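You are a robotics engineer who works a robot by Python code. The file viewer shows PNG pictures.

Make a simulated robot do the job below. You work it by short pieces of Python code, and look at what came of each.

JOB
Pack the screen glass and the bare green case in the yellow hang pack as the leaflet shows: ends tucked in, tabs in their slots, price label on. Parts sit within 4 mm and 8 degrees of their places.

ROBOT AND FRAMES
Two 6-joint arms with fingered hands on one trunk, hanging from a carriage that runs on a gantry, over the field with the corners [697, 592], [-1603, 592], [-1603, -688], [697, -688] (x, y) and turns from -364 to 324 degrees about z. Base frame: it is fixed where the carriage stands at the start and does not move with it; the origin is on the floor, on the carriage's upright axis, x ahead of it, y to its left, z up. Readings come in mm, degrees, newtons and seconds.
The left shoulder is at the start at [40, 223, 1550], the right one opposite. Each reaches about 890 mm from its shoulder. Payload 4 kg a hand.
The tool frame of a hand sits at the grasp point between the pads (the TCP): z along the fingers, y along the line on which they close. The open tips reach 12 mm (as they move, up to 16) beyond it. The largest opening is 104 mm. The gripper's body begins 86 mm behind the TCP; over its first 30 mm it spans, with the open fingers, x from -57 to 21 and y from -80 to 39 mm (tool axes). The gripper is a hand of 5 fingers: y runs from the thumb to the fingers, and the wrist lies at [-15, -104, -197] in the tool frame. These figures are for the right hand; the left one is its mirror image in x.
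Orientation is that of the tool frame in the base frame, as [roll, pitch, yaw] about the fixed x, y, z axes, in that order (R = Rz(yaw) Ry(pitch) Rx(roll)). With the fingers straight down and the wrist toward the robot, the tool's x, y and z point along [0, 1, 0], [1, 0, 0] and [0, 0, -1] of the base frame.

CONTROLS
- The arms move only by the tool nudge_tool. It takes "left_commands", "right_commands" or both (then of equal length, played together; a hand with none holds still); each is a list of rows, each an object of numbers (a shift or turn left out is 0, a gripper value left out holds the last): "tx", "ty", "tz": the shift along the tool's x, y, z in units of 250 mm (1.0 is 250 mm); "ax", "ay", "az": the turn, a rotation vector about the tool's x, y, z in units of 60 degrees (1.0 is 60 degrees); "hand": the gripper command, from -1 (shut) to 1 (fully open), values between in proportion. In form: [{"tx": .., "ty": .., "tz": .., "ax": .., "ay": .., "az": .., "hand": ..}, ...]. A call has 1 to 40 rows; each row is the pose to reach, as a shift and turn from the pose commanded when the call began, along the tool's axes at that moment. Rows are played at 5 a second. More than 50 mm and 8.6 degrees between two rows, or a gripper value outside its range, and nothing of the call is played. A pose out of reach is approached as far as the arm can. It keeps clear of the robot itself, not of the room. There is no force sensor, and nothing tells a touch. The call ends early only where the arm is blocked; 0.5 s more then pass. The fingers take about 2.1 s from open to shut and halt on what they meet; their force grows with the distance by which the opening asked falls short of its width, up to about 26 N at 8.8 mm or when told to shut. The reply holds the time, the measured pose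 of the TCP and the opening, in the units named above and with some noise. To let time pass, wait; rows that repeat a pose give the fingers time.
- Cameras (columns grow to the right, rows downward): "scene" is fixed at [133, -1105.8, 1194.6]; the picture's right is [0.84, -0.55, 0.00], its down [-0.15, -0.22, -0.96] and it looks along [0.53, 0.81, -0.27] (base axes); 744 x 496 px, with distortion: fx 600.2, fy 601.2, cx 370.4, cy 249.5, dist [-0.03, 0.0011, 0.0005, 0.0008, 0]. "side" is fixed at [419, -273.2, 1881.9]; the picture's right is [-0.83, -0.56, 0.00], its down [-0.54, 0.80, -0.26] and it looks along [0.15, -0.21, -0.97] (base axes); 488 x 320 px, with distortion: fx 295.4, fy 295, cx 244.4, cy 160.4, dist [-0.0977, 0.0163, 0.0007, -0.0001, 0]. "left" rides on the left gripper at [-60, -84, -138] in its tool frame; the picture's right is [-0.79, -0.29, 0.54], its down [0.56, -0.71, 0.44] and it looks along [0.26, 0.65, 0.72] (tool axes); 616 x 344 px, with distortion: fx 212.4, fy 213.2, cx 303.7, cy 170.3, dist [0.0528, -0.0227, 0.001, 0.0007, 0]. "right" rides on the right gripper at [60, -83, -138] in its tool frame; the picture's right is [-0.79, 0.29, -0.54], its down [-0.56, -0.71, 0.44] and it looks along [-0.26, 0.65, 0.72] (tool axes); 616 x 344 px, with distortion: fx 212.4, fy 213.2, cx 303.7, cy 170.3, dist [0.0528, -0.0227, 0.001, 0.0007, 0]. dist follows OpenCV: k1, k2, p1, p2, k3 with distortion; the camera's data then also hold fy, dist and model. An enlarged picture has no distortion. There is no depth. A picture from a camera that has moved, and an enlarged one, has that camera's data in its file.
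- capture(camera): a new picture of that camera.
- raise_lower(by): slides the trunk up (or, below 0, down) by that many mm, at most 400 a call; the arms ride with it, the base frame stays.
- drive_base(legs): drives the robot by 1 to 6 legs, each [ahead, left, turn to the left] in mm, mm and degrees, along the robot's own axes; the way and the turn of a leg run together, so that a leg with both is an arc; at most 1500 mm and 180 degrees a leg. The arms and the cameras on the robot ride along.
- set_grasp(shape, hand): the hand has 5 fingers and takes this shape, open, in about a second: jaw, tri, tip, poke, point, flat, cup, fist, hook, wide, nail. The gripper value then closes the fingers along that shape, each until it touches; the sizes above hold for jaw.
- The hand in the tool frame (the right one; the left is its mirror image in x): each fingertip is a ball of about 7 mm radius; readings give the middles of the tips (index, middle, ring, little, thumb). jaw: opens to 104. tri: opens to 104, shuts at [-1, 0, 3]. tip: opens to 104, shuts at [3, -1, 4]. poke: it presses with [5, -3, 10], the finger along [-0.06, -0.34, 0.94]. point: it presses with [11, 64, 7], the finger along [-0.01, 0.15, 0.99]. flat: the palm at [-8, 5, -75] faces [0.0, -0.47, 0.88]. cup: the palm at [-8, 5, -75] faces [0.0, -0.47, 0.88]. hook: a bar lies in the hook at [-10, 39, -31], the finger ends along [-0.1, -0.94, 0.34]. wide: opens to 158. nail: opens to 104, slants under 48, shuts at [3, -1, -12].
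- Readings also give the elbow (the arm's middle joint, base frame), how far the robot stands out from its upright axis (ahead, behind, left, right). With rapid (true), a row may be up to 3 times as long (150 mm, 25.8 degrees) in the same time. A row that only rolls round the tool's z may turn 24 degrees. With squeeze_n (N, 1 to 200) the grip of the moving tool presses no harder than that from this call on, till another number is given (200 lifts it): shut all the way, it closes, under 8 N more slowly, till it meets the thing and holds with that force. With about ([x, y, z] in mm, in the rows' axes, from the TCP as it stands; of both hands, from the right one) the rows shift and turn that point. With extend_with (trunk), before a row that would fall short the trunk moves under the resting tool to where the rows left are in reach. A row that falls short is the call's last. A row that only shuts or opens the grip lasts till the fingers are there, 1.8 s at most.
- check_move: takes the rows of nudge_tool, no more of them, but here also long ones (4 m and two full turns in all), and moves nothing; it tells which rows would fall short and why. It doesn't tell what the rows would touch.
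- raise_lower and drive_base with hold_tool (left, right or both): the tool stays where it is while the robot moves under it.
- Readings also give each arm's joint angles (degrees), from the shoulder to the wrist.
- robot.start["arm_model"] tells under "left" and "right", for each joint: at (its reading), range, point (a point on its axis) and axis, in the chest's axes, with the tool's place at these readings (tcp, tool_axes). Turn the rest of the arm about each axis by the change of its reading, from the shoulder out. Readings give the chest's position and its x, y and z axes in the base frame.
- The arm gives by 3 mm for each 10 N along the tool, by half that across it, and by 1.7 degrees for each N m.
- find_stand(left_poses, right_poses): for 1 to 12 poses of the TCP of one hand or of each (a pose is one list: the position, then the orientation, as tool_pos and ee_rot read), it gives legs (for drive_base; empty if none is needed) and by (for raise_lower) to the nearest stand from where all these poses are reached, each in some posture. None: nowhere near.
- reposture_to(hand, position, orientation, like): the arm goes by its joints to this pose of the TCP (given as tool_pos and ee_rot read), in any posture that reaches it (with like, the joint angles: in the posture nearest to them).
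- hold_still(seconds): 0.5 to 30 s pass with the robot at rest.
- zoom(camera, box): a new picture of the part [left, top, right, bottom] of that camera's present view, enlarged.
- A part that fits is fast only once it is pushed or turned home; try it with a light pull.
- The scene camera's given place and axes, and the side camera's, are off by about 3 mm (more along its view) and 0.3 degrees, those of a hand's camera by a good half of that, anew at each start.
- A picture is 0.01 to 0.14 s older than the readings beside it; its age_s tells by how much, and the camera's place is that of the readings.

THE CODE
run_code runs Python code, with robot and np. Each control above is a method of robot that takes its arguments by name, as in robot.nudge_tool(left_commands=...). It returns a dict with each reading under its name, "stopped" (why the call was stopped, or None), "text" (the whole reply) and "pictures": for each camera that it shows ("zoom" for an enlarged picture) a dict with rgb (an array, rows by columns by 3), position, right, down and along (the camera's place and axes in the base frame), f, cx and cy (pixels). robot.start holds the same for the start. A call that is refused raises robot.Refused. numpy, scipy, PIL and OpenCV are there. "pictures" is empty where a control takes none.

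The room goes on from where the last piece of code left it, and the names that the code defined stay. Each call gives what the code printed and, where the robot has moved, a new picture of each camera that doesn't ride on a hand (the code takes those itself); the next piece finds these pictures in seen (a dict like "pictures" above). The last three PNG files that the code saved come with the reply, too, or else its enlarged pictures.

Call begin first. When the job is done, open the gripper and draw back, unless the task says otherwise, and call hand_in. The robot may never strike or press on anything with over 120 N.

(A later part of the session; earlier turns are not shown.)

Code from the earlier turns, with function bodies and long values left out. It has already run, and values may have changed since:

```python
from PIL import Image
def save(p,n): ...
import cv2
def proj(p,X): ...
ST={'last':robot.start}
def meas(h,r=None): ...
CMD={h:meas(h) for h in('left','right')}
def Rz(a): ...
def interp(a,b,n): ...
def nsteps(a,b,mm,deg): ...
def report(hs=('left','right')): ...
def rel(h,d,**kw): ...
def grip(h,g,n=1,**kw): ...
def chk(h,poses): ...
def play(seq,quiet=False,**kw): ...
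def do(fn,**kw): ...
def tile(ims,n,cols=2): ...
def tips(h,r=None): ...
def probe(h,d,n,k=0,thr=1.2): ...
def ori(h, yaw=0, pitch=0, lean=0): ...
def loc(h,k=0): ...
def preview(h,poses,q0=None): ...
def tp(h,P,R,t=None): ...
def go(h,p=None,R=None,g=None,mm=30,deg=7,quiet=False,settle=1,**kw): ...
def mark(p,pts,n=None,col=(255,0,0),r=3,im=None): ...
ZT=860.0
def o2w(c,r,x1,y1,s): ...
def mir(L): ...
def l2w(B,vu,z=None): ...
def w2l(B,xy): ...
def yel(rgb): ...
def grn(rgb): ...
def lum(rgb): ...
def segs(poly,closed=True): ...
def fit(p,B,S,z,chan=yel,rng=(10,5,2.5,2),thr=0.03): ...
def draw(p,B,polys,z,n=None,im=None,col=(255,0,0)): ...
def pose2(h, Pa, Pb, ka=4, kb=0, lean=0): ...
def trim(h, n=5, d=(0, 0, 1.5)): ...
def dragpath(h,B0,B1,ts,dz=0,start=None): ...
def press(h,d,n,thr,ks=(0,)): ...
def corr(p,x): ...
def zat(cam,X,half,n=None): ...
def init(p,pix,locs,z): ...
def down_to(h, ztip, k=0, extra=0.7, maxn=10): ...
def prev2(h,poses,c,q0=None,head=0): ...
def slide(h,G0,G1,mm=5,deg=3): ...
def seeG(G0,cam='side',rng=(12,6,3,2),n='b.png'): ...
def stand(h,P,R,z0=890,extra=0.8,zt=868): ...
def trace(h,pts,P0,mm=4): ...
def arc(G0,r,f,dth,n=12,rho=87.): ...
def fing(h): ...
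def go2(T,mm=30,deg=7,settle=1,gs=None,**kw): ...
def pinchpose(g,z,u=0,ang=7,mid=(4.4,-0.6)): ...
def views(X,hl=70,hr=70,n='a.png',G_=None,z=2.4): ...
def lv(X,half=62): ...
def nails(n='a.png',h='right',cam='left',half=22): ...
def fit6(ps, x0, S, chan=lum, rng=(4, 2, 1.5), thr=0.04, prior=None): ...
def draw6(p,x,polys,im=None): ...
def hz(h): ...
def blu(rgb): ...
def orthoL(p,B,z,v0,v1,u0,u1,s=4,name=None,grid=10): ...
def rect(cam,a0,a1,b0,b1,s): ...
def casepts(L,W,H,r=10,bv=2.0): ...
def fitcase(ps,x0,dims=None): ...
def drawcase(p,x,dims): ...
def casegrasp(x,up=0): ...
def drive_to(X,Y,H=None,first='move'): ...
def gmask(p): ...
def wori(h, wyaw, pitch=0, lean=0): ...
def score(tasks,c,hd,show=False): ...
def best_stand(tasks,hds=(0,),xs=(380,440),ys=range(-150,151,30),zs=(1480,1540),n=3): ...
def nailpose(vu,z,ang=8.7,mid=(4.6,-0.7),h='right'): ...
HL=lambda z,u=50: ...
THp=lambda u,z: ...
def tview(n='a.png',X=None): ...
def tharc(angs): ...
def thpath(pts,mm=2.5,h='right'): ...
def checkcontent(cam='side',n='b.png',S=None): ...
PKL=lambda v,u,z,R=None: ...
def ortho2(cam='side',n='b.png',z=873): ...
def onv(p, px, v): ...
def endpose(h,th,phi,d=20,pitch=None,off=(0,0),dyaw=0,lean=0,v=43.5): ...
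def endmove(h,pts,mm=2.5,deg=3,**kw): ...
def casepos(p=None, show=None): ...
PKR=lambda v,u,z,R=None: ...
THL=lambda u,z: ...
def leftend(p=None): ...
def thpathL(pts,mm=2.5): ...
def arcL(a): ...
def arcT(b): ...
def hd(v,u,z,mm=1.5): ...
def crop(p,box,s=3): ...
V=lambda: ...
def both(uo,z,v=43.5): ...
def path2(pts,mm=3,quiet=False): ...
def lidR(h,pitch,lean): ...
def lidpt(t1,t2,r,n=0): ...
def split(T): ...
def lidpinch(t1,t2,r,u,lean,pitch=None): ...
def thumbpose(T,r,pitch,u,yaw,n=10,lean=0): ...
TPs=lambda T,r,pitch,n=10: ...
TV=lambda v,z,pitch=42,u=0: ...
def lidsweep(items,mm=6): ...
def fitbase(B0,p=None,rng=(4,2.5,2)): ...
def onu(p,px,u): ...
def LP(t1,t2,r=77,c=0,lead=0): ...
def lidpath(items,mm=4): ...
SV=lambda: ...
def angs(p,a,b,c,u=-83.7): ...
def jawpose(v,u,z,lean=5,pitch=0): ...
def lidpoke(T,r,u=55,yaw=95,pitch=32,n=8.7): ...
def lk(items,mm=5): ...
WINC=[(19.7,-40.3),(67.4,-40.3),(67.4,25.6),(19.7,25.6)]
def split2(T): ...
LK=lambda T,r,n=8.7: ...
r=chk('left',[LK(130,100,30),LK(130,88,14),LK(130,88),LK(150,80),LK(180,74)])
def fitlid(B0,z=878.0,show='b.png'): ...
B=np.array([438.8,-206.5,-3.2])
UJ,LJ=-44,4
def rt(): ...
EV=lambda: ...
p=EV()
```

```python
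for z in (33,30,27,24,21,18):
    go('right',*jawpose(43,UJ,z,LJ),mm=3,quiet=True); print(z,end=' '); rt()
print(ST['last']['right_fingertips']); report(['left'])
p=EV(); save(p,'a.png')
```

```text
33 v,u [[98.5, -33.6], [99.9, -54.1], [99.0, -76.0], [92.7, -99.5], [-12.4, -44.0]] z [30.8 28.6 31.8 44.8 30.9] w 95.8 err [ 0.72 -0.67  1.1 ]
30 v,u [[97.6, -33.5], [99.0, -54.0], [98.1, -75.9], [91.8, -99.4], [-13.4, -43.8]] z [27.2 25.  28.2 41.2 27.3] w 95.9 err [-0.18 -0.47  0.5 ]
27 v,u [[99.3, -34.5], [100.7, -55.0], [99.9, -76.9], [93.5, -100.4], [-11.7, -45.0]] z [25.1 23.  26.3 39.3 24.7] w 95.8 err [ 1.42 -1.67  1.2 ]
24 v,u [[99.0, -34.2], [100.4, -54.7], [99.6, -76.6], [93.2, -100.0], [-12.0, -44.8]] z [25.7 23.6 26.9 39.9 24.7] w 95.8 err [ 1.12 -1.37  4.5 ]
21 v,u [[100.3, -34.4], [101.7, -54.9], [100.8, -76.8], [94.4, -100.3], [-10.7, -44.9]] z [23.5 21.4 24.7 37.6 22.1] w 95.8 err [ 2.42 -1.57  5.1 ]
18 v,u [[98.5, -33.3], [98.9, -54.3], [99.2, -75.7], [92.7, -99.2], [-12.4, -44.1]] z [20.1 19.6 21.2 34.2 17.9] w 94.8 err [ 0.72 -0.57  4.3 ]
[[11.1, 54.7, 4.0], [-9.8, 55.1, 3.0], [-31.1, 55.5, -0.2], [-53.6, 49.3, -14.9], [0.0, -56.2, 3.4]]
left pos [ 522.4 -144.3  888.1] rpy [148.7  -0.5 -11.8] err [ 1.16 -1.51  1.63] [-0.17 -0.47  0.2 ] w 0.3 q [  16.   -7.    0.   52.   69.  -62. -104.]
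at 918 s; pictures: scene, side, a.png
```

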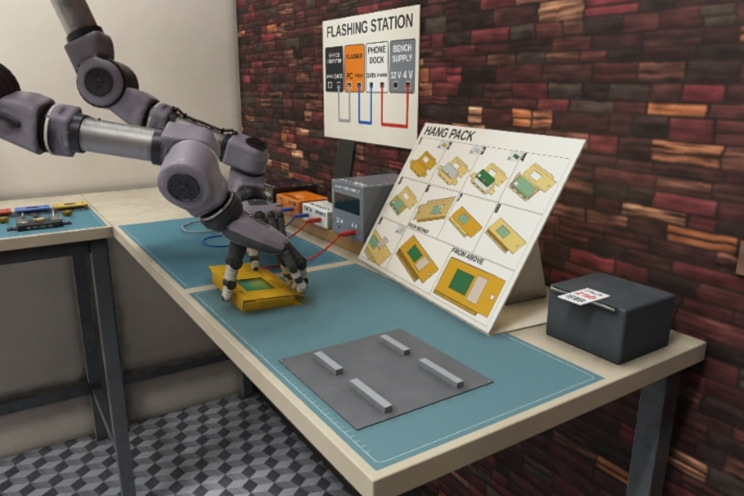

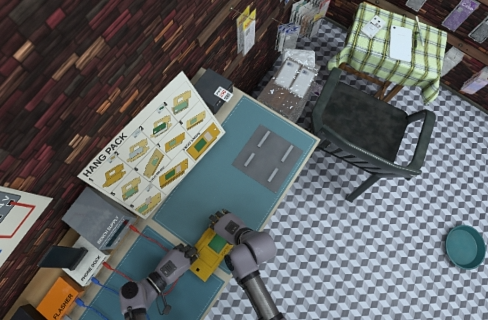

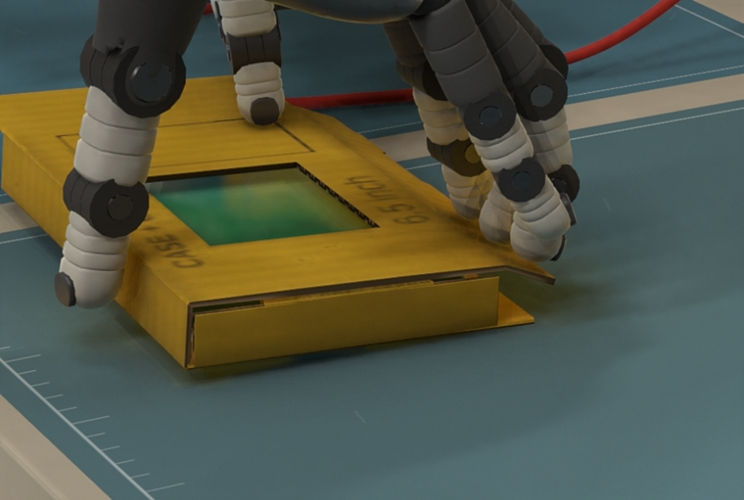

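```python
for dz in (-1.5,-1.5):
    rel('left',[0,0,dz],mm=3,quiet=True); t=tips('left')[0]; print(w2l(B,t),round(t[2]-ZT,1),loc('left',0),meas('left')[0]-CMD['left'][0])
rt()
p=EV(); im=p['rgb'].copy()
for k,t in enumerate(tips('right')):
    q=proj(p,t[None])[0]; cv2.circle(im,(int(q[0]),int(q[1])),3,(255,0,0),-1); cv2.putText(im,str(k),(int(q[0])+4,int(q[1])),0,0.5,(255,0,0),1)
Image.fromarray(im).save('a.png')
```

```text
[72.16 66.06] 24.7 [-6.   0.2  2.6] [-0.54 -1.51  1.93]
[71.72 66.64] 24.1 [-6.   0.2  2.6] [-0.94 -0.91  2.73]
v,u [[100.2, -34.2], [100.2, -55.6], [100.7, -76.6], [94.1, -100.1], [-10.7, -44.6]] z [19.9 18.1 21.2 34.2 17.8] w 95.6 err [ 2.32 -1.37  4.2 ]
at 920 s; pictures: scene, side, a.png
```

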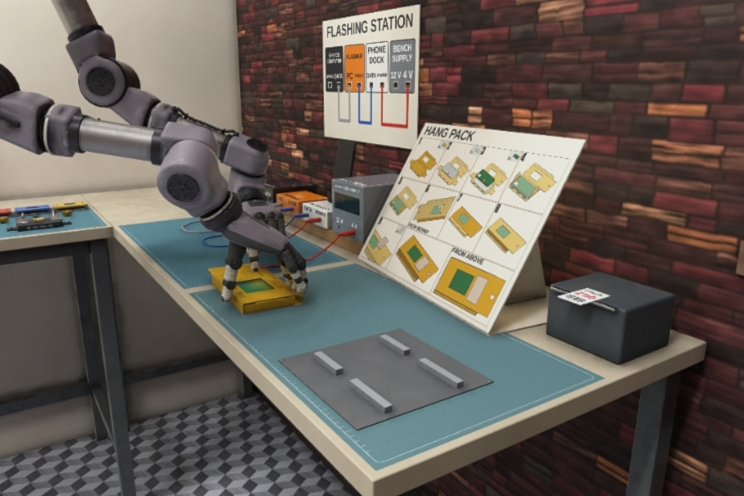

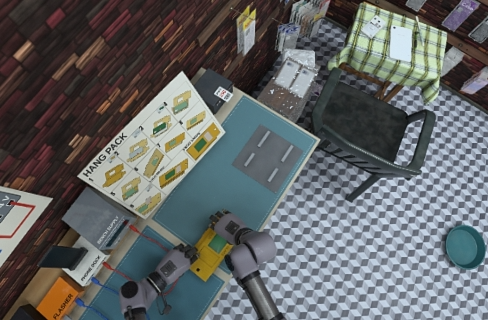

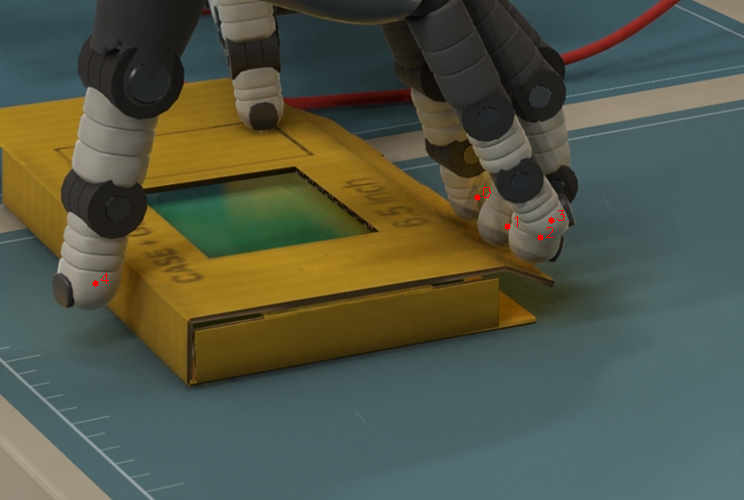

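```python
def jw(z,w,v=43,n=1):
    g=w/52-1; b=jawpose(v,UJ,z,LJ); s=interp(CMD['right'],b,nsteps(CMD['right'],b,1.5,3)); s+=[s[-1]]*n
    play({'right':[(a,c,g) for a,c in s]},quiet=True); print(z,w,end=' '); rt()
jw(15,97); a=EV()['rgb']
jw(12.5,93); p=EV()
tile([a[150:420],p['rgb'][150:420]],'a.png',1); report(['left'])
```

```text
15 97 v,u [[102.4, -34.5], [103.9, -55.0], [101.8, -75.8], [94.6, -100.0], [-10.2, -44.3]] z [16.2 14.8 16.8 30.6 14.4] w 96.9 err [ 2.92 -1.07  3.7 ]
12.5 93 v,u [[103.2, -34.3], [103.0, -54.9], [102.3, -76.3], [96.2, -99.6], [-5.7, -45.7]] z [17.2 15.6 16.7 30.4 13.9] w 94.0 err [ 5.42 -1.57  5.7 ]
left pos [ 522.2 -145.7  887.3] rpy [148.3  -0.3 -12. ] err [ 0.96 -2.91  3.83] [-0.52 -0.2  -0.  ] w 0.3 q [  17.   -6.    0.   51.   70.  -62. -104.]
at 922 s; pictures: scene, side, a.png
```

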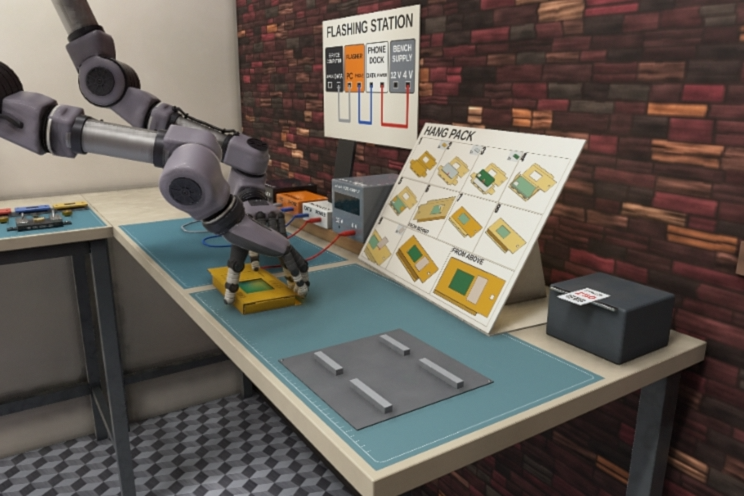

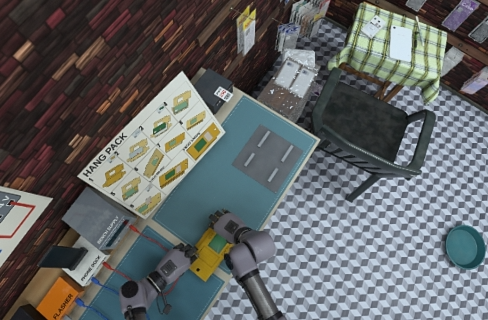

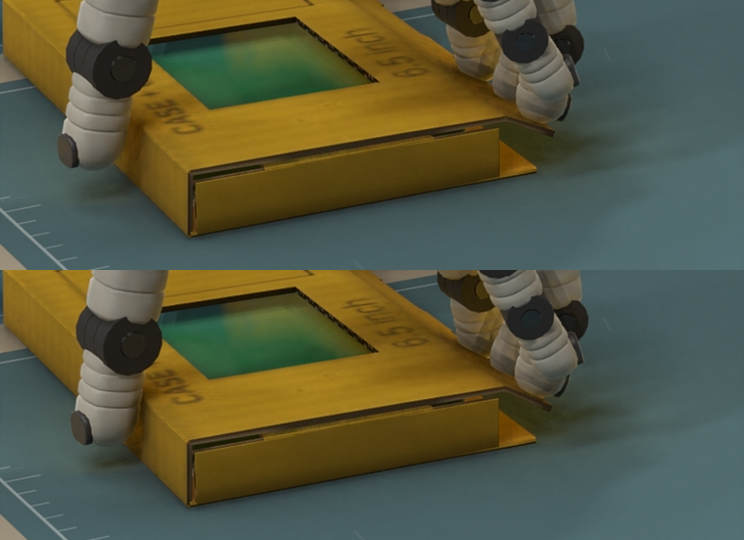

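```python
jw(10.5,92,v=41); a=EV()['rgb']
jw(8.5,90,v=40); p=EV()
tile([a[150:420],p['rgb'][150:420]],'a.png',1); report(); print(ST['last']['right_fingertips'])
```

```text
10.5 92 v,u [[101.2, -35.5], [102.5, -55.8], [100.4, -77.5], [92.8, -100.8], [-5.9, -46.2]] z [15.6 13.1 15.1 27.6 12.8] w 93.9 err [ 5.42 -2.78  6.2 ]
8.5 90 v,u [[101.2, -34.3], [101.6, -55.3], [100.2, -76.3], [92.6, -99.6], [-6.7, -44.8]] z [13.3 11.  12.8 25.3  9.6] w 94.0 err [ 6.42 -1.44  5.8 ]
left pos [ 523.4 -145.   887.9] rpy [148.4  -0.3 -12. ] err [ 2.16 -2.21  4.43] [-0.43 -0.22 -0.  ] w 0.3 q [  17.   -6.    0.   51.   70.  -62. -104.]
right pos [ 482.7 -254.1  874.3] rpy [179.   -3.9  86.5] err [ 6.42 -1.44  5.8 ] [-0.16 -0.99 -0.37] w 94.0 q [  7. -10.   0.  71.  14. -46. -34.]
[[11.0, 54.6, 2.7], [-10.1, 55.1, 3.6], [-31.0, 53.9, 0.3], [-53.4, 46.6, -13.9], [-0.3, -53.3, 3.8]]
at 924 s; pictures: scene, side, a.png
```

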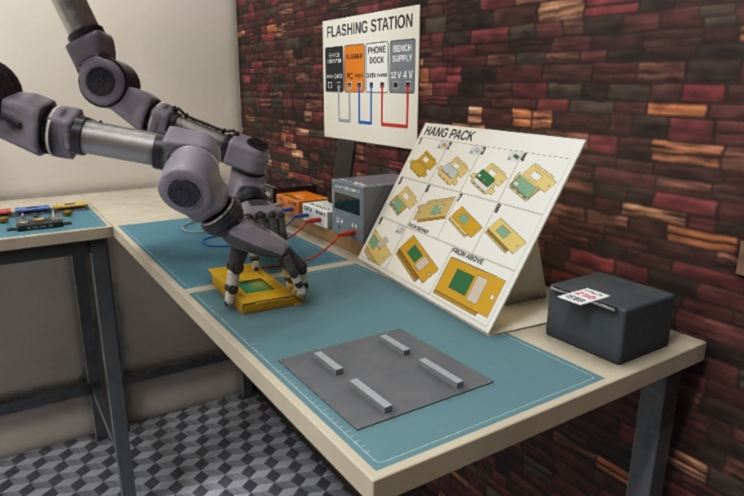

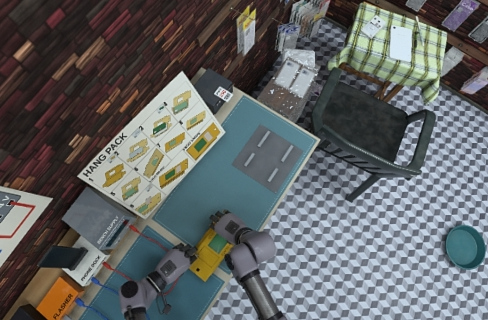

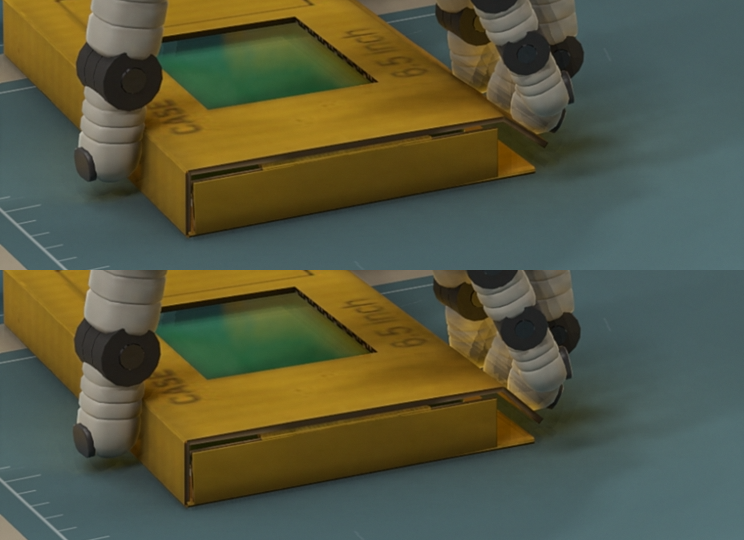

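```python
def jw2(z,w,v,dl=0,pitch=-1.5,n=2,k=3):
    g0=ST.get('g',90/52-1); g=w/52-1; b=jawpose(v,UJ,z,LJ,pitch); s=interp(CMD['right'],b,k); s+=[s[-1]]*n
    bl=(CMD['left'][0]+[0,0,dl],CMD['left'][1]); sl=interp(CMD['left'],bl,k); sl+=[sl[-1]]*n
    play({'right':[(a,c,g) for a,c in s],'left':[(a,c,None) for a,c in sl]},quiet=True); ST['g']=g; print(z,w,end=' '); rt()
    t=tips('left')[0]; print('   left',w2l(B,t),round(t[2]-ZT,1),meas('left')[0]-CMD['left'][0])
def EC(): 
    p=EV(); return np.array(Image.fromarray(p['rgb'][190:410,140:620]).resize((960,440),Image.BICUBIC))
jw2(10,85,41.5,dl=3); a=EC()
Image.fromarray(a).save('a.png')
```

```text
10 85 v,u [[100.6, -34.4], [101.4, -55.0], [99.2, -76.3], [92.9, -99.4], [-6.9, -44.8]] z [11.4 10.2 12.3 24.7 11.3] w 96.1 err [ 4.82 -1.25  4.8 ]
   left [77.48 71.79] 26.0 [ 1.76 -2.71  3.03]
at 926 s; pictures: scene, side, a.png
```

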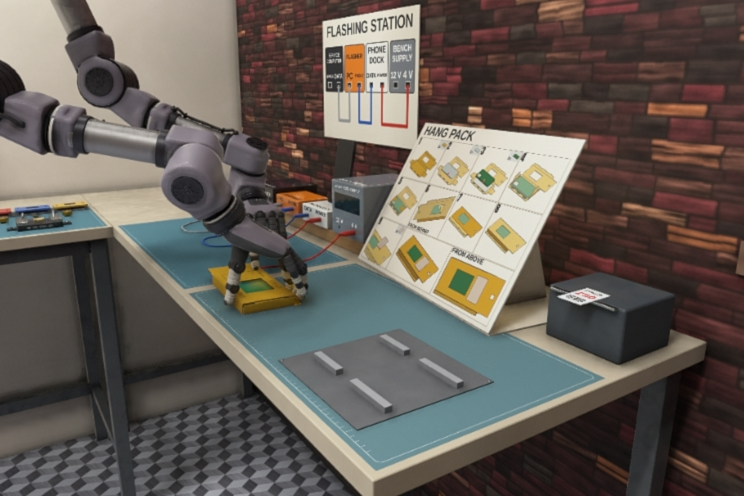

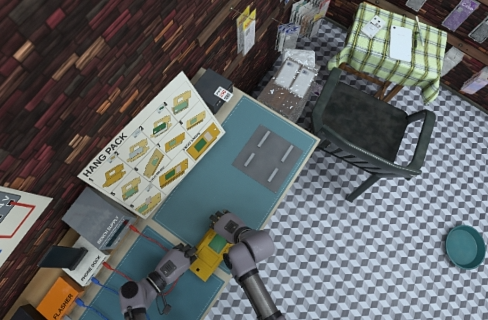

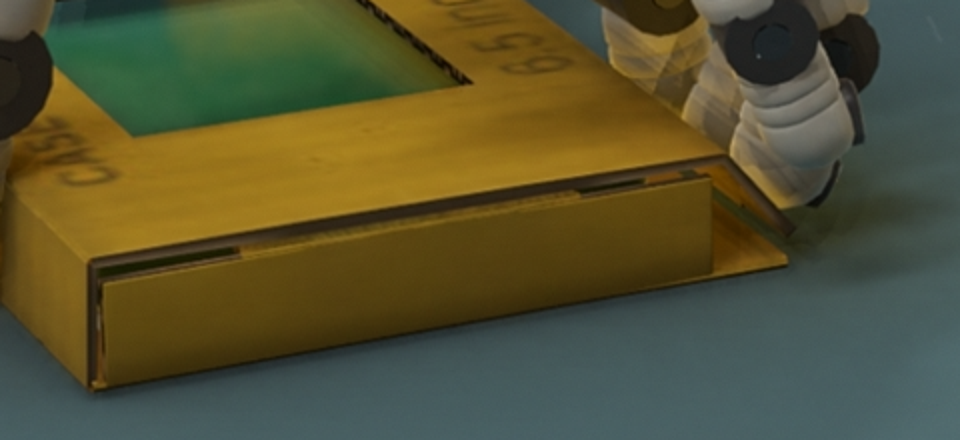

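```python
jw2(11,72,42.5,dl=3,n=4); a=EC(); print(ST['last']['right_fingertips'])
Image.fromarray(a).save('a.png')
```

```text
11 72 v,u [[99.7, -34.7], [99.8, -55.1], [99.4, -76.1], [93.2, -99.2], [-6.3, -44.0]] z [10.5  9.1 11.8 24.2 12.2] w 95.3 err [ 4.12 -1.    3.6 ]
   left [72.7  65.75] 26.7 [-0.84 -0.91  0.43]
[[10.0, 53.0, 4.2], [-10.4, 53.2, 4.1], [-31.2, 52.9, 0.0], [-53.4, 46.6, -13.9], [0.3, -52.9, 3.1]]
at 928 s; pictures: scene, side, a.png
```

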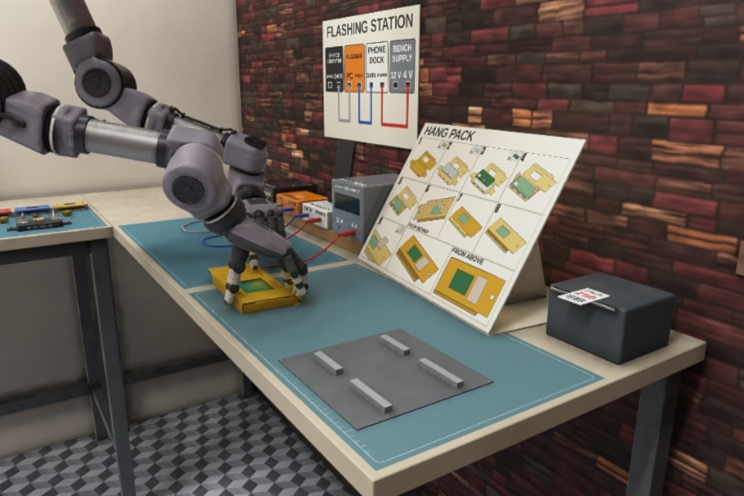

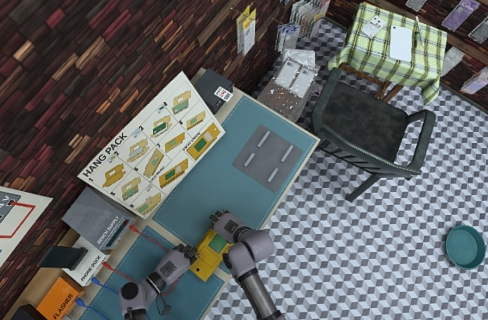

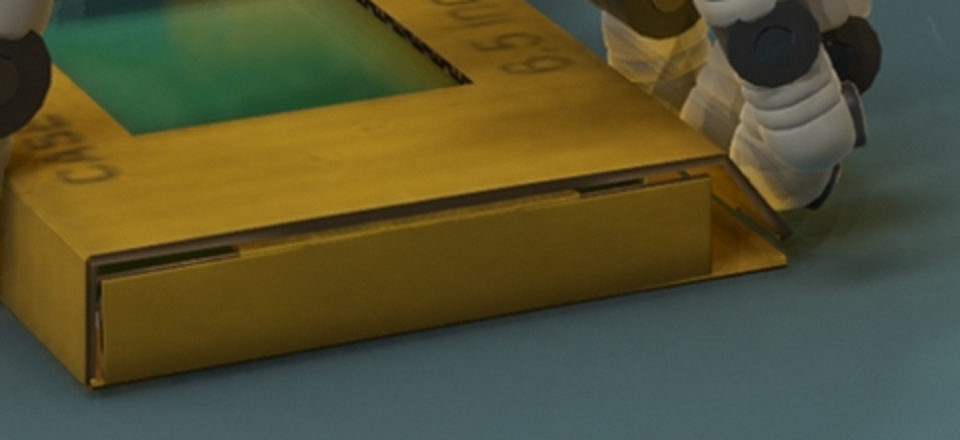

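```python
r=robot.nudge_tool(right_commands=[{'hand':-1}]*8,squeeze_n=200); ST['last']=r; ST['g']=-1; print(r['text']); rt()
a=EC(); Image.fromarray(a).save('a.png')
```

```text
t: 930.1
left_tool_pos: [520.6, -143.9, 890.0]
left_ee_rot: [148.7, -0.4, -11.9]
left_grip_width: 0.3
left_shape: poke
left_fingertips: [[-5.0, 0.3, 3.9], [9.9, -3.7, -47.5], [25.9, -6.1, -55.2], [41.5, -10.1, -60.9], [-6.5, -2.9, -41.2]]
left_joint angles: [15.7, -6.6, 0.0, 53.4, 68.8, -62.3, -103.1]
left_elbow: [356.0, 177.0, 1198.3]
right_tool_pos: [482.8, -253.9, 874.2]
right_ee_rot: [-179.2, -4.0, 86.4]
right_grip_width: 95.0
right_shape: jaw
right_fingertips: [[10.0, 53.0, 4.2], [-10.4, 53.2, 4.1], [-30.4, 52.8, -0.1], [-53.4, 46.6, -13.9], [0.3, -52.9, 3.1]]
right_joint angles: [7.7, -10.1, 0.0, 70.5, 12.5, -47.9, -32.7]
right_elbow: [143.8, -97.5, 1185.2]
right joints allow a turn about the tool's z of: [0.0, -70.0]
trunk travel left (down, up): [-691.0, 109.0]
robot x, y, heading: [123.3, 100.0, -29.8]
stands out: [567.0, 94.0, 284.0, 287.0]
chest position: [122.5, 99.6, 1518.6]
chest axes: [[0.8647, -0.5022, 0.0006], [0.5022, 0.8647, -0.0001], [-0.0005, 0.0003, 1.0]]
v,u [[99.6, -34.9], [99.6, -55.3], [99.2, -75.5], [93.0, -99.4], [-6.4, -44.0]] z [10.   8.6 11.4 23.7 11.9] w 95.0 err [ 4.02 -1.1   3.2 ]
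at 930 s; pictures: scene, side, a.png
```

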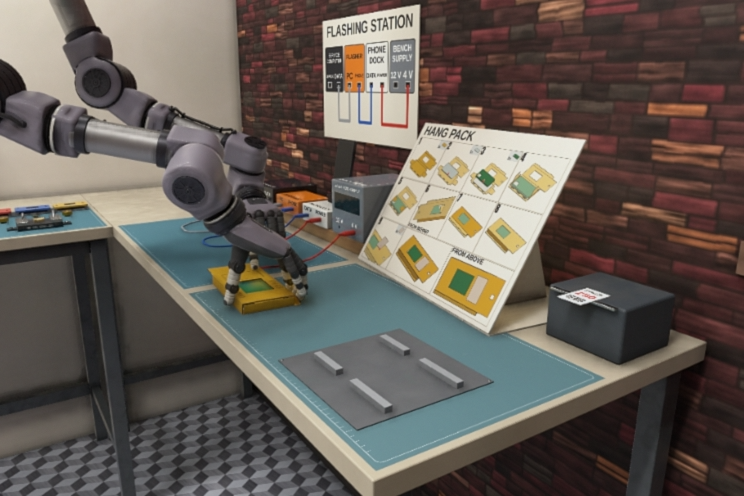

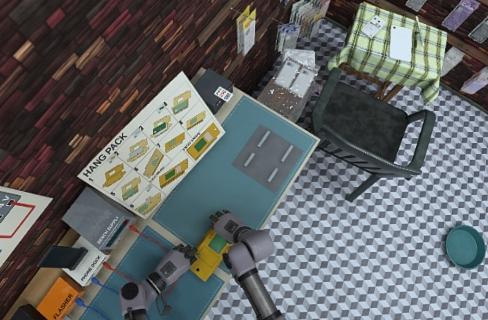

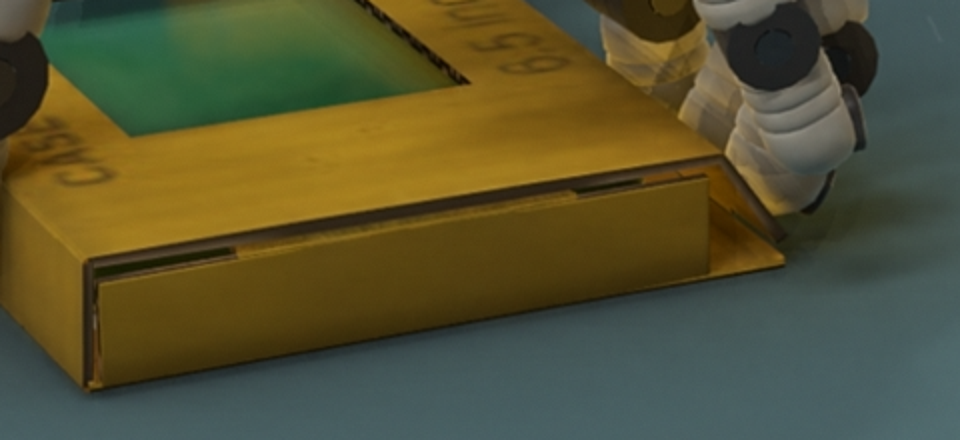

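```python
jw2(13,0,44.5,dl=2,n=5); a=EC(); print(ST['last']['right_fingertips'])
jw2(15.5,0,45.5,dl=2,n=5); b=EC(); print(ST['last']['right_fingertips'])
tile([a,b],'a.png',1)
```

```text
13 0 v,u [[97.3, -35.1], [99.3, -54.9], [98.7, -76.0], [92.2, -99.1], [-6.8, -44.8]] z [10.3  9.6 11.2 23.4 12.2] w 91.6 err [ 1.53 -1.58  1.3 ]
   left [73.68 66.11] 27.4 [ 0.16 -0.61 -0.87]
[[10.3, 51.2, 3.8], [-9.4, 53.3, 3.0], [-30.4, 52.8, -0.1], [-52.6, 46.1, -13.8], [0.3, -52.9, 3.1]]
15.5 0 v,u [[97.7, -34.6], [97.9, -54.7], [97.4, -74.6], [91.4, -98.7], [-5.3, -44.7]] z [13.5 12.2 14.2 27.3 15.3] w 89.6 err [ 0.93 -0.93  2.6 ]
   left [71.62 65.39] 31.3 [-1.94 -1.21  1.03]
[[10.1, 51.3, 4.1], [-10.0, 51.6, 3.9], [-29.7, 51.1, 0.5], [-52.9, 44.8, -14.1], [-0.2, -51.7, 4.1]]
at 935 s; pictures: scene, side, a.png
```

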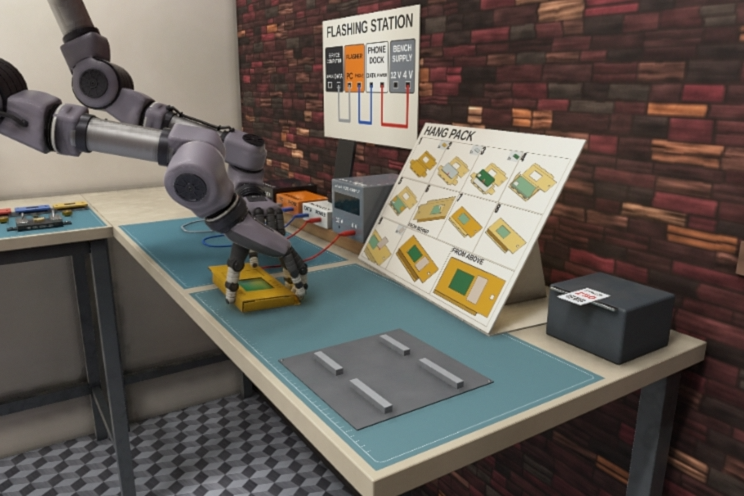

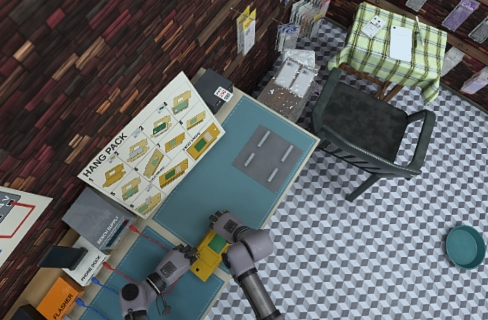

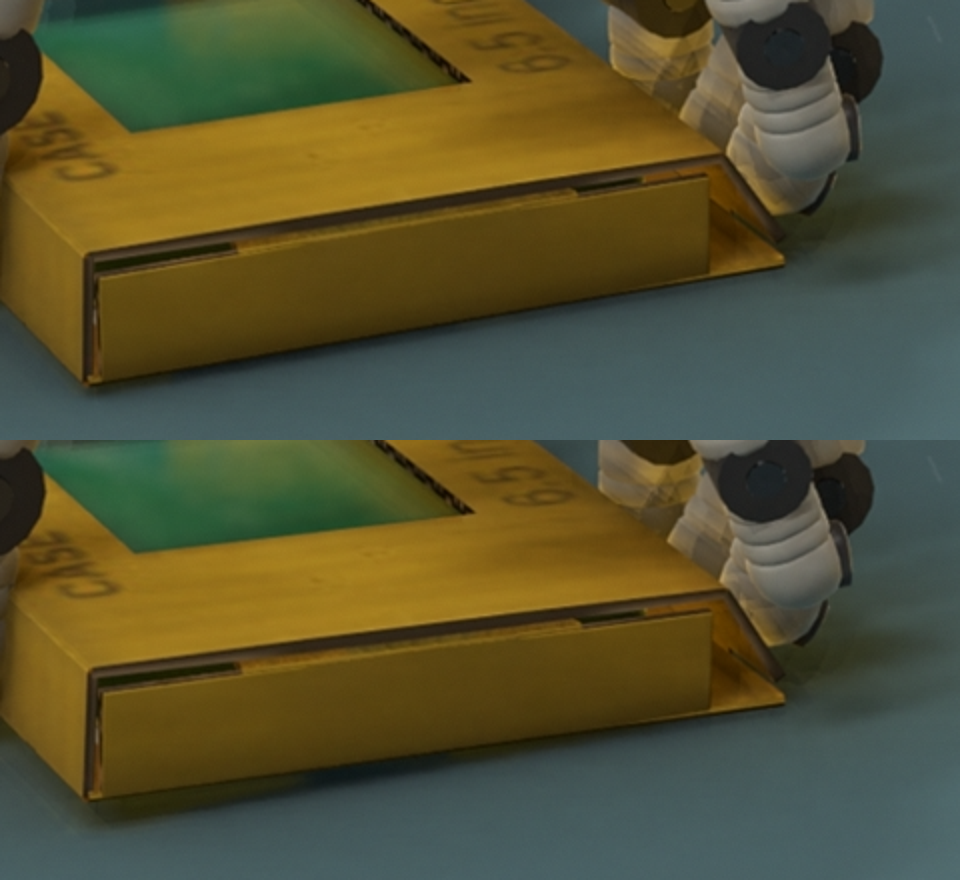

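```python
jw2(14.5,0,45,dl=0,pitch=-0.3,n=10); a=EC(); print(ST['last']['right_fingertips'])
do('hold_still',seconds=4); rt(); b=EC(); print(ST['last']['right_fingertips'])
tile([a,b],'a.png',1)
```

```text
14.5 0 v,u [[97.0, -34.2], [97.2, -54.3], [96.6, -74.2], [90.3, -98.3], [-4.1, -44.0]] z [12.2 11.  13.  25.9 12.6] w 89.2 err [ 0.63 -0.46  1.1 ]
   left [71.93 65.21] 31.3 [-1.64 -1.41  1.03]
[[10.1, 51.3, 4.1], [-10.0, 51.6, 3.9], [-29.7, 51.1, 0.5], [-52.9, 44.8, -14.1], [0.0, -49.8, 3.0]]
v,u [[96.9, -34.2], [97.1, -54.3], [96.4, -74.8], [90.2, -98.4], [-4.2, -44.0]] z [12.5 11.3 14.2 26.2 12.9] w 89.6 err [ 0.53 -0.46  1.4 ]
[[10.1, 51.3, 4.1], [-10.0, 51.6, 3.9], [-30.2, 51.0, -0.5], [-52.9, 44.8, -14.1], [0.0, -49.8, 3.0]]
at 942 s; pictures: scene, side, a.png
```

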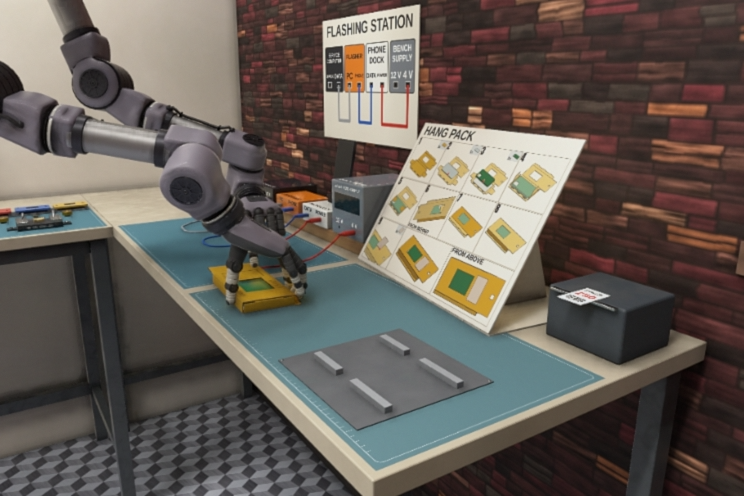

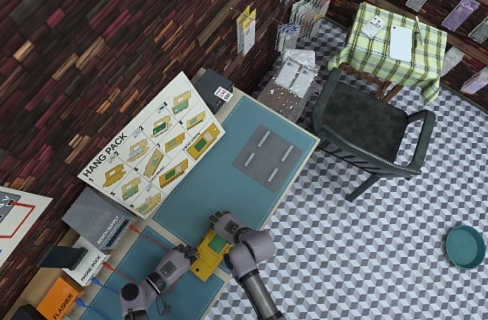

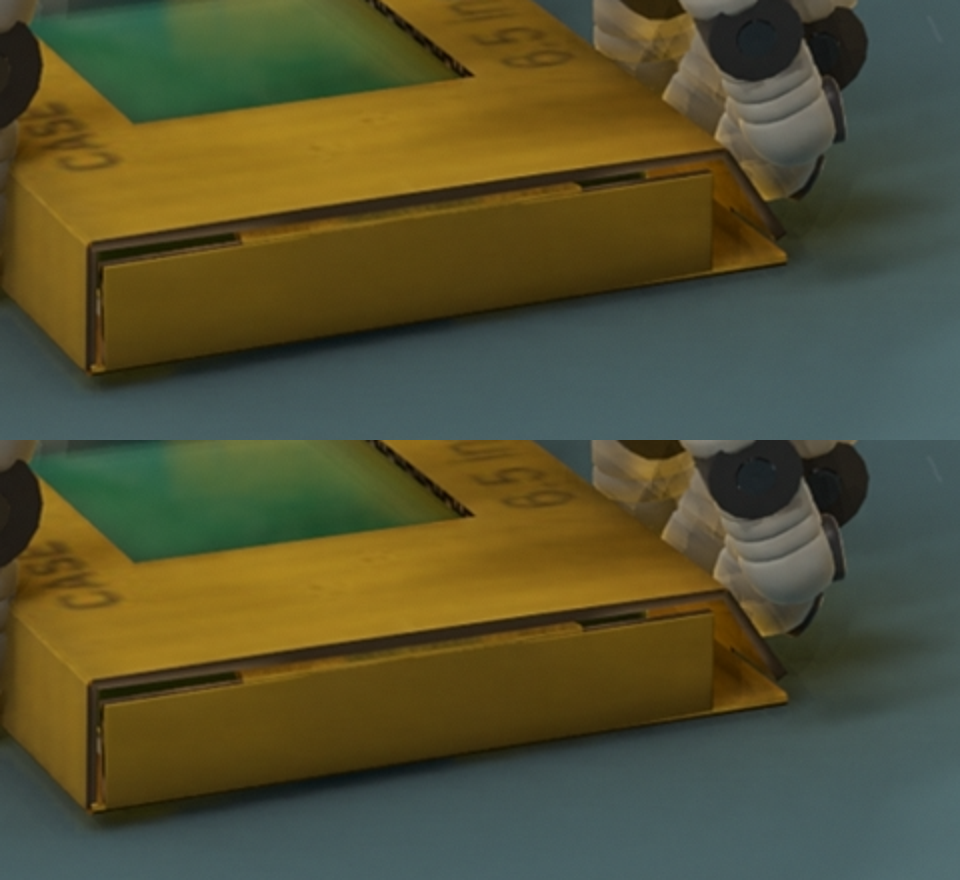

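```python
jw2(14,98,44,pitch=0,n=1); jw2(22,104,44,pitch=0,n=1,k=4)
go('right',*jawpose(45,UJ,48,LJ),mm=8,quiet=True)
a=EC()
do('set_grasp',shape='wide',hand='right'); print(ST['last']['right_grip_width'],ST['last']['right_fingertips'])
grip('right',0.45,2,quiet=True); print(ST['last']['right_grip_width'],ST['last']['right_fingertips'])
t=tips('left')[0]; print('left',w2l(B,t),t[2]-ZT)
p=EV(); Image.fromarray(EC()).save('a.png')
Bc=fitlid(B,z=880.5)
```

```text
14 98 v,u [[101.1, -33.0], [101.5, -53.4], [100.5, -74.8], [89.4, -97.8], [-9.8, -44.0]] z [10.7  9.1 12.  24.3 10.7] w 97.6 err [0.72 0.09 0.2 ]
   left [73.21 65.68] 31.1 [-0.34 -1.01  0.83]
22 104 v,u [[101.6, -33.0], [104.5, -54.6], [104.5, -76.4], [97.1, -99.9], [-13.8, -44.4]] z [19.  16.5 18.9 34.6 20.1] w 101.1 err [ 0.62 -0.51 -0.5 ]
   left [72.9  65.86] 31.2 [-0.64 -0.81  0.93]
147.5 [[13.9, 84.4, -16.0], [-9.6, 85.3, -14.9], [-33.6, 82.4, -16.6], [-58.7, 71.5, -31.8], [-0.4, -82.7, -11.9]]
114.9 [[12.2, 63.2, 0.2], [-10.2, 64.7, 0.5], [-31.7, 63.9, -2.3], [-54.6, 56.3, -18.5], [0.4, -64.5, -0.5]]
left [73.4  67.04] 31.203523217898237
fit [ 435.22 -205.16   -5.45] n 77 of 149 med 0.24
at 949 s; pictures: scene, side, a.png, b.png
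```

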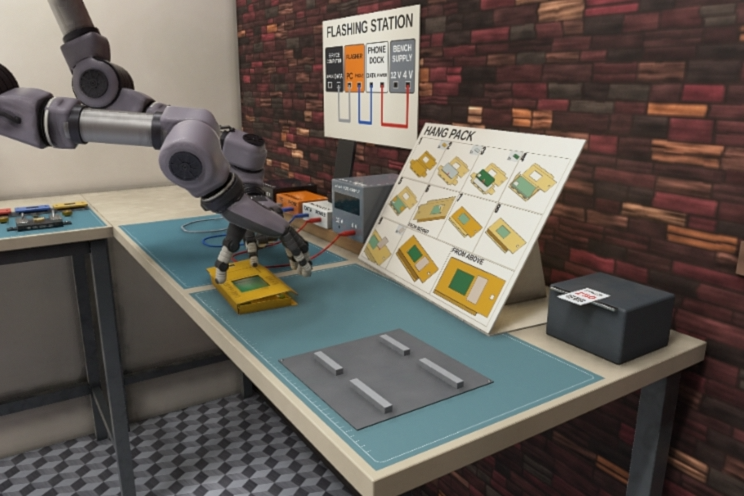

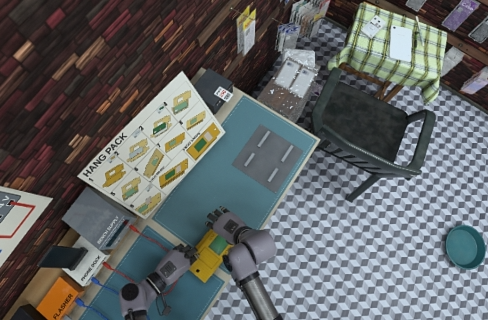

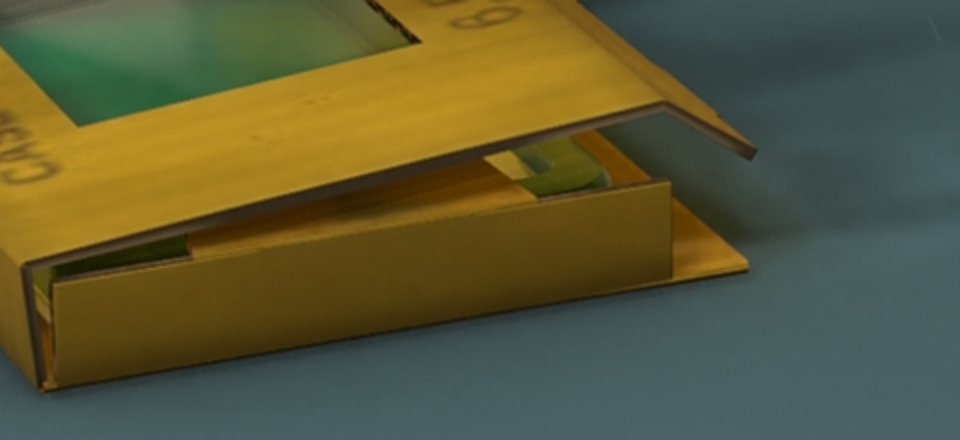

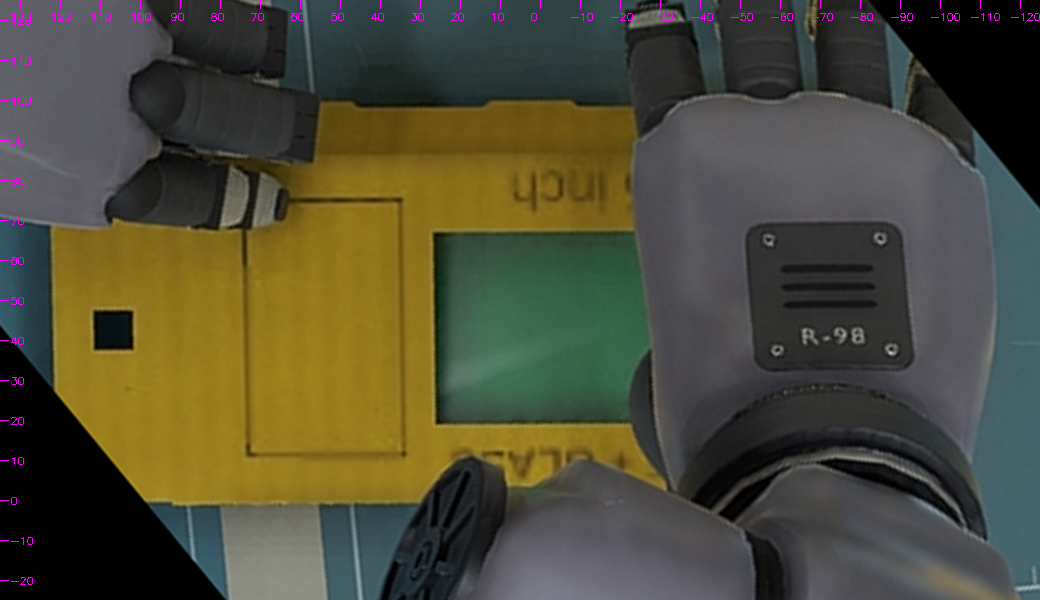

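```python
B=np.array([435.2,-203.0,-5.45]); UJ,LJ=-44,5
def wd(z,w,v,pitch,dl=0,n=2,k=3,**kw):
    g=max(w/79-1,-1); b=jawpose(v,UJ,z,LJ,pitch); s=interp(CMD['right'],b,k); s+=[s[-1]]*n
    bl=(CMD['left'][0]+[0,0,dl],CMD['left'][1]); sl=interp(CMD['left'],bl,k); sl+=[sl[-1]]*n
    play({'right':[(a,c,g) for a,c in s],'left':[(a,c,None) for a,c in sl]},quiet=True,**kw); print(z,w,end=' '); rt()
    t=tips('left')[0]; print('   left',w2l(B,t),round(t[2]-ZT,1),meas('left')[0]-CMD['left'][0])
chk('right',[jawpose(49,UJ,45,LJ,3.4),jawpose(49,UJ,18.5,LJ,3.4),jawpose(42,UJ,13,LJ,-1)])
wd(42,114.6,49,3.4,k=2,n=1); wd(18.5,114.6,49,3.4,k=5,n=1)
a=EC()
wd(18.5,105,49,3.4,k=1,n=2)
b=EC(); tile([a,b],'a.png',1)
```

```text
every row is in reach
right fingertips at the last pose, as now bent (base frame): [[538.0, -246.0, 873.0], [536.0, -267.0, 870.0], [533.0, -289.0, 871.0], [524.0, -313.0, 886.0], [409.0, -245.0, 875.0]]
42 114.6 v,u [[112.6, -32.3], [114.2, -54.6], [113.2, -77.2], [106.7, -102.1], [-15.4, -44.1]] z [45.  42.8 44.6 59.5 37.6] w 114.8 err [ 0.5  -0.35 -1.4 ]
   left [72.82 64.86] 31.1 [-0.64 -0.51  0.73]
18.5 114.6 v,u [[112.3, -31.8], [113.9, -54.1], [113.0, -76.7], [106.3, -101.6], [-15.7, -43.8]] z [23.6 21.4 23.1 38.2 16.2] w 114.8 err [0.2  0.05 0.7 ]
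   left [74.05 64.91] 32.1 [-0.54 -0.61  0.73]
18.5 105 v,u [[107.4, -32.7], [108.6, -53.5], [109.3, -75.3], [101.8, -100.1], [-10.8, -43.4]] z [21.7 18.  19.8 33.9 14.2] w 104.5 err [-0.1  -0.35  0.8 ]
   left [74.09 66.48] 31.6 [-0.64 -0.91  0.83]
at 953 s; pictures: scene, side, a.png
```

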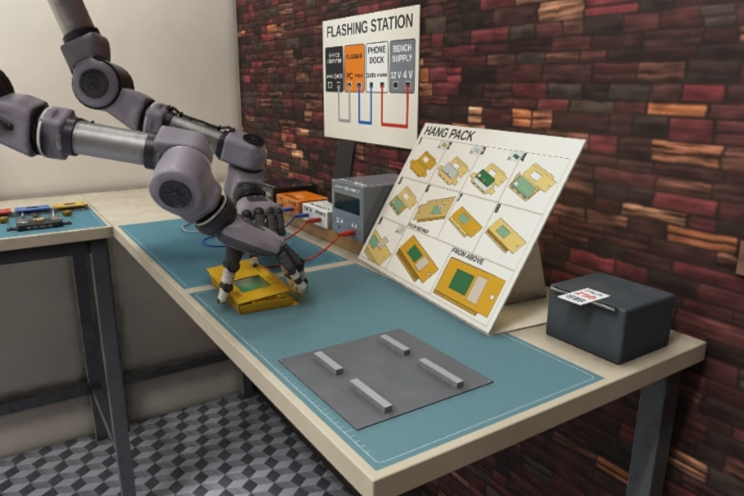

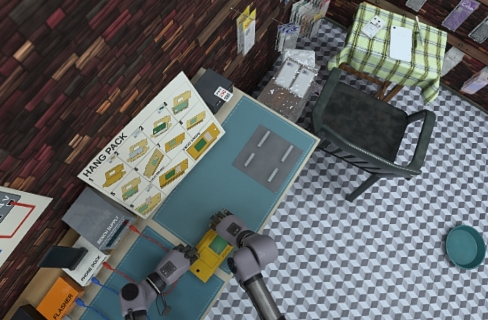

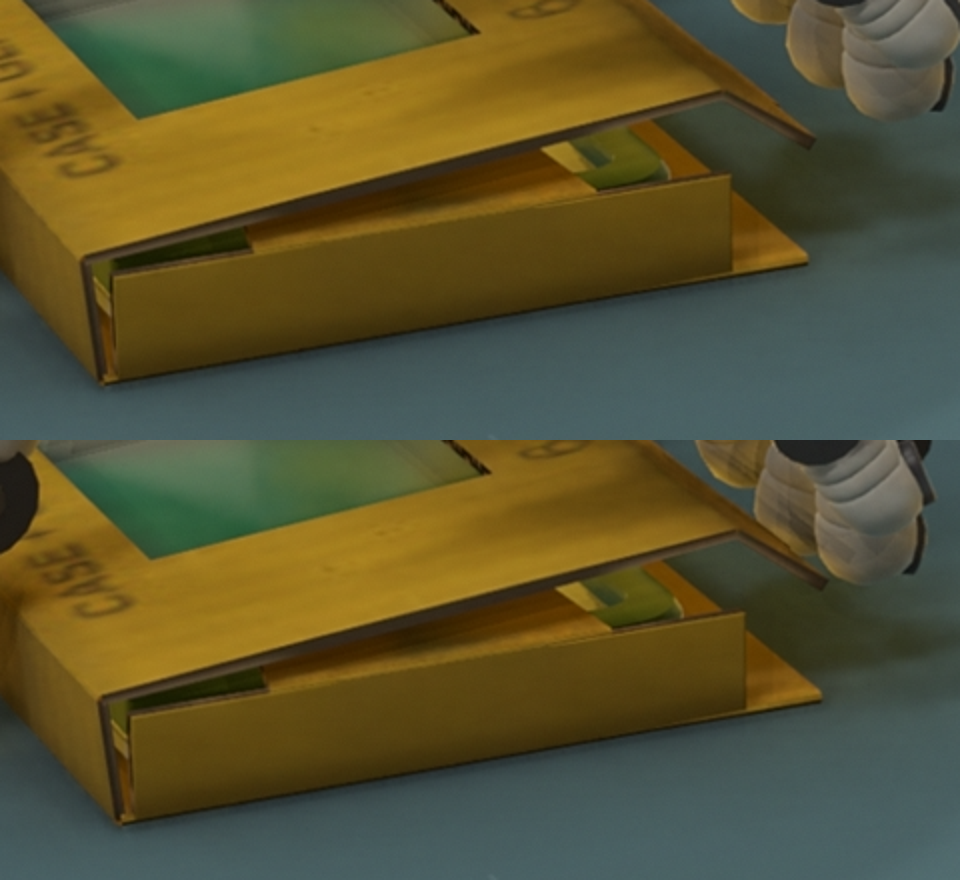

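```python
wd(17.7,96,46.5,2.4,dl=1,k=3,n=3); a=EC()
wd(16.5,90,44.5,1.0,dl=1,k=3,n=3); b=EC(); tile([a,b],'a.png',1); print(ST['last']['right_fingertips'])
```

```text
17.7 96 v,u [[103.7, -33.6], [105.1, -54.0], [102.2, -74.5], [97.3, -100.1], [-8.0, -43.4]] z [16.7 14.6 17.1 30.7 12.6] w 97.9 err [ 0.69 -0.38 -0.2 ]
   left [74.7  66.44] 32.4 [-0.04 -1.01  0.63]
16.5 90 v,u [[100.5, -34.6], [101.2, -54.4], [101.1, -75.5], [95.7, -98.4], [-0.6, -43.3]] z [15.3 14.2 15.6 29.2 13.7] w 90.6 err [ 2.78 -0.37  1.3 ]
   left [74.7  67.45] 34.5 [ 0.06 -0.01  1.73]
[[9.6, 53.0, 4.7], [-10.2, 53.9, 4.0], [-31.1, 54.0, 0.8], [-52.8, 49.1, -15.0], [0.1, -48.0, 3.0]]
at 957 s; pictures: scene, side, a.png
```

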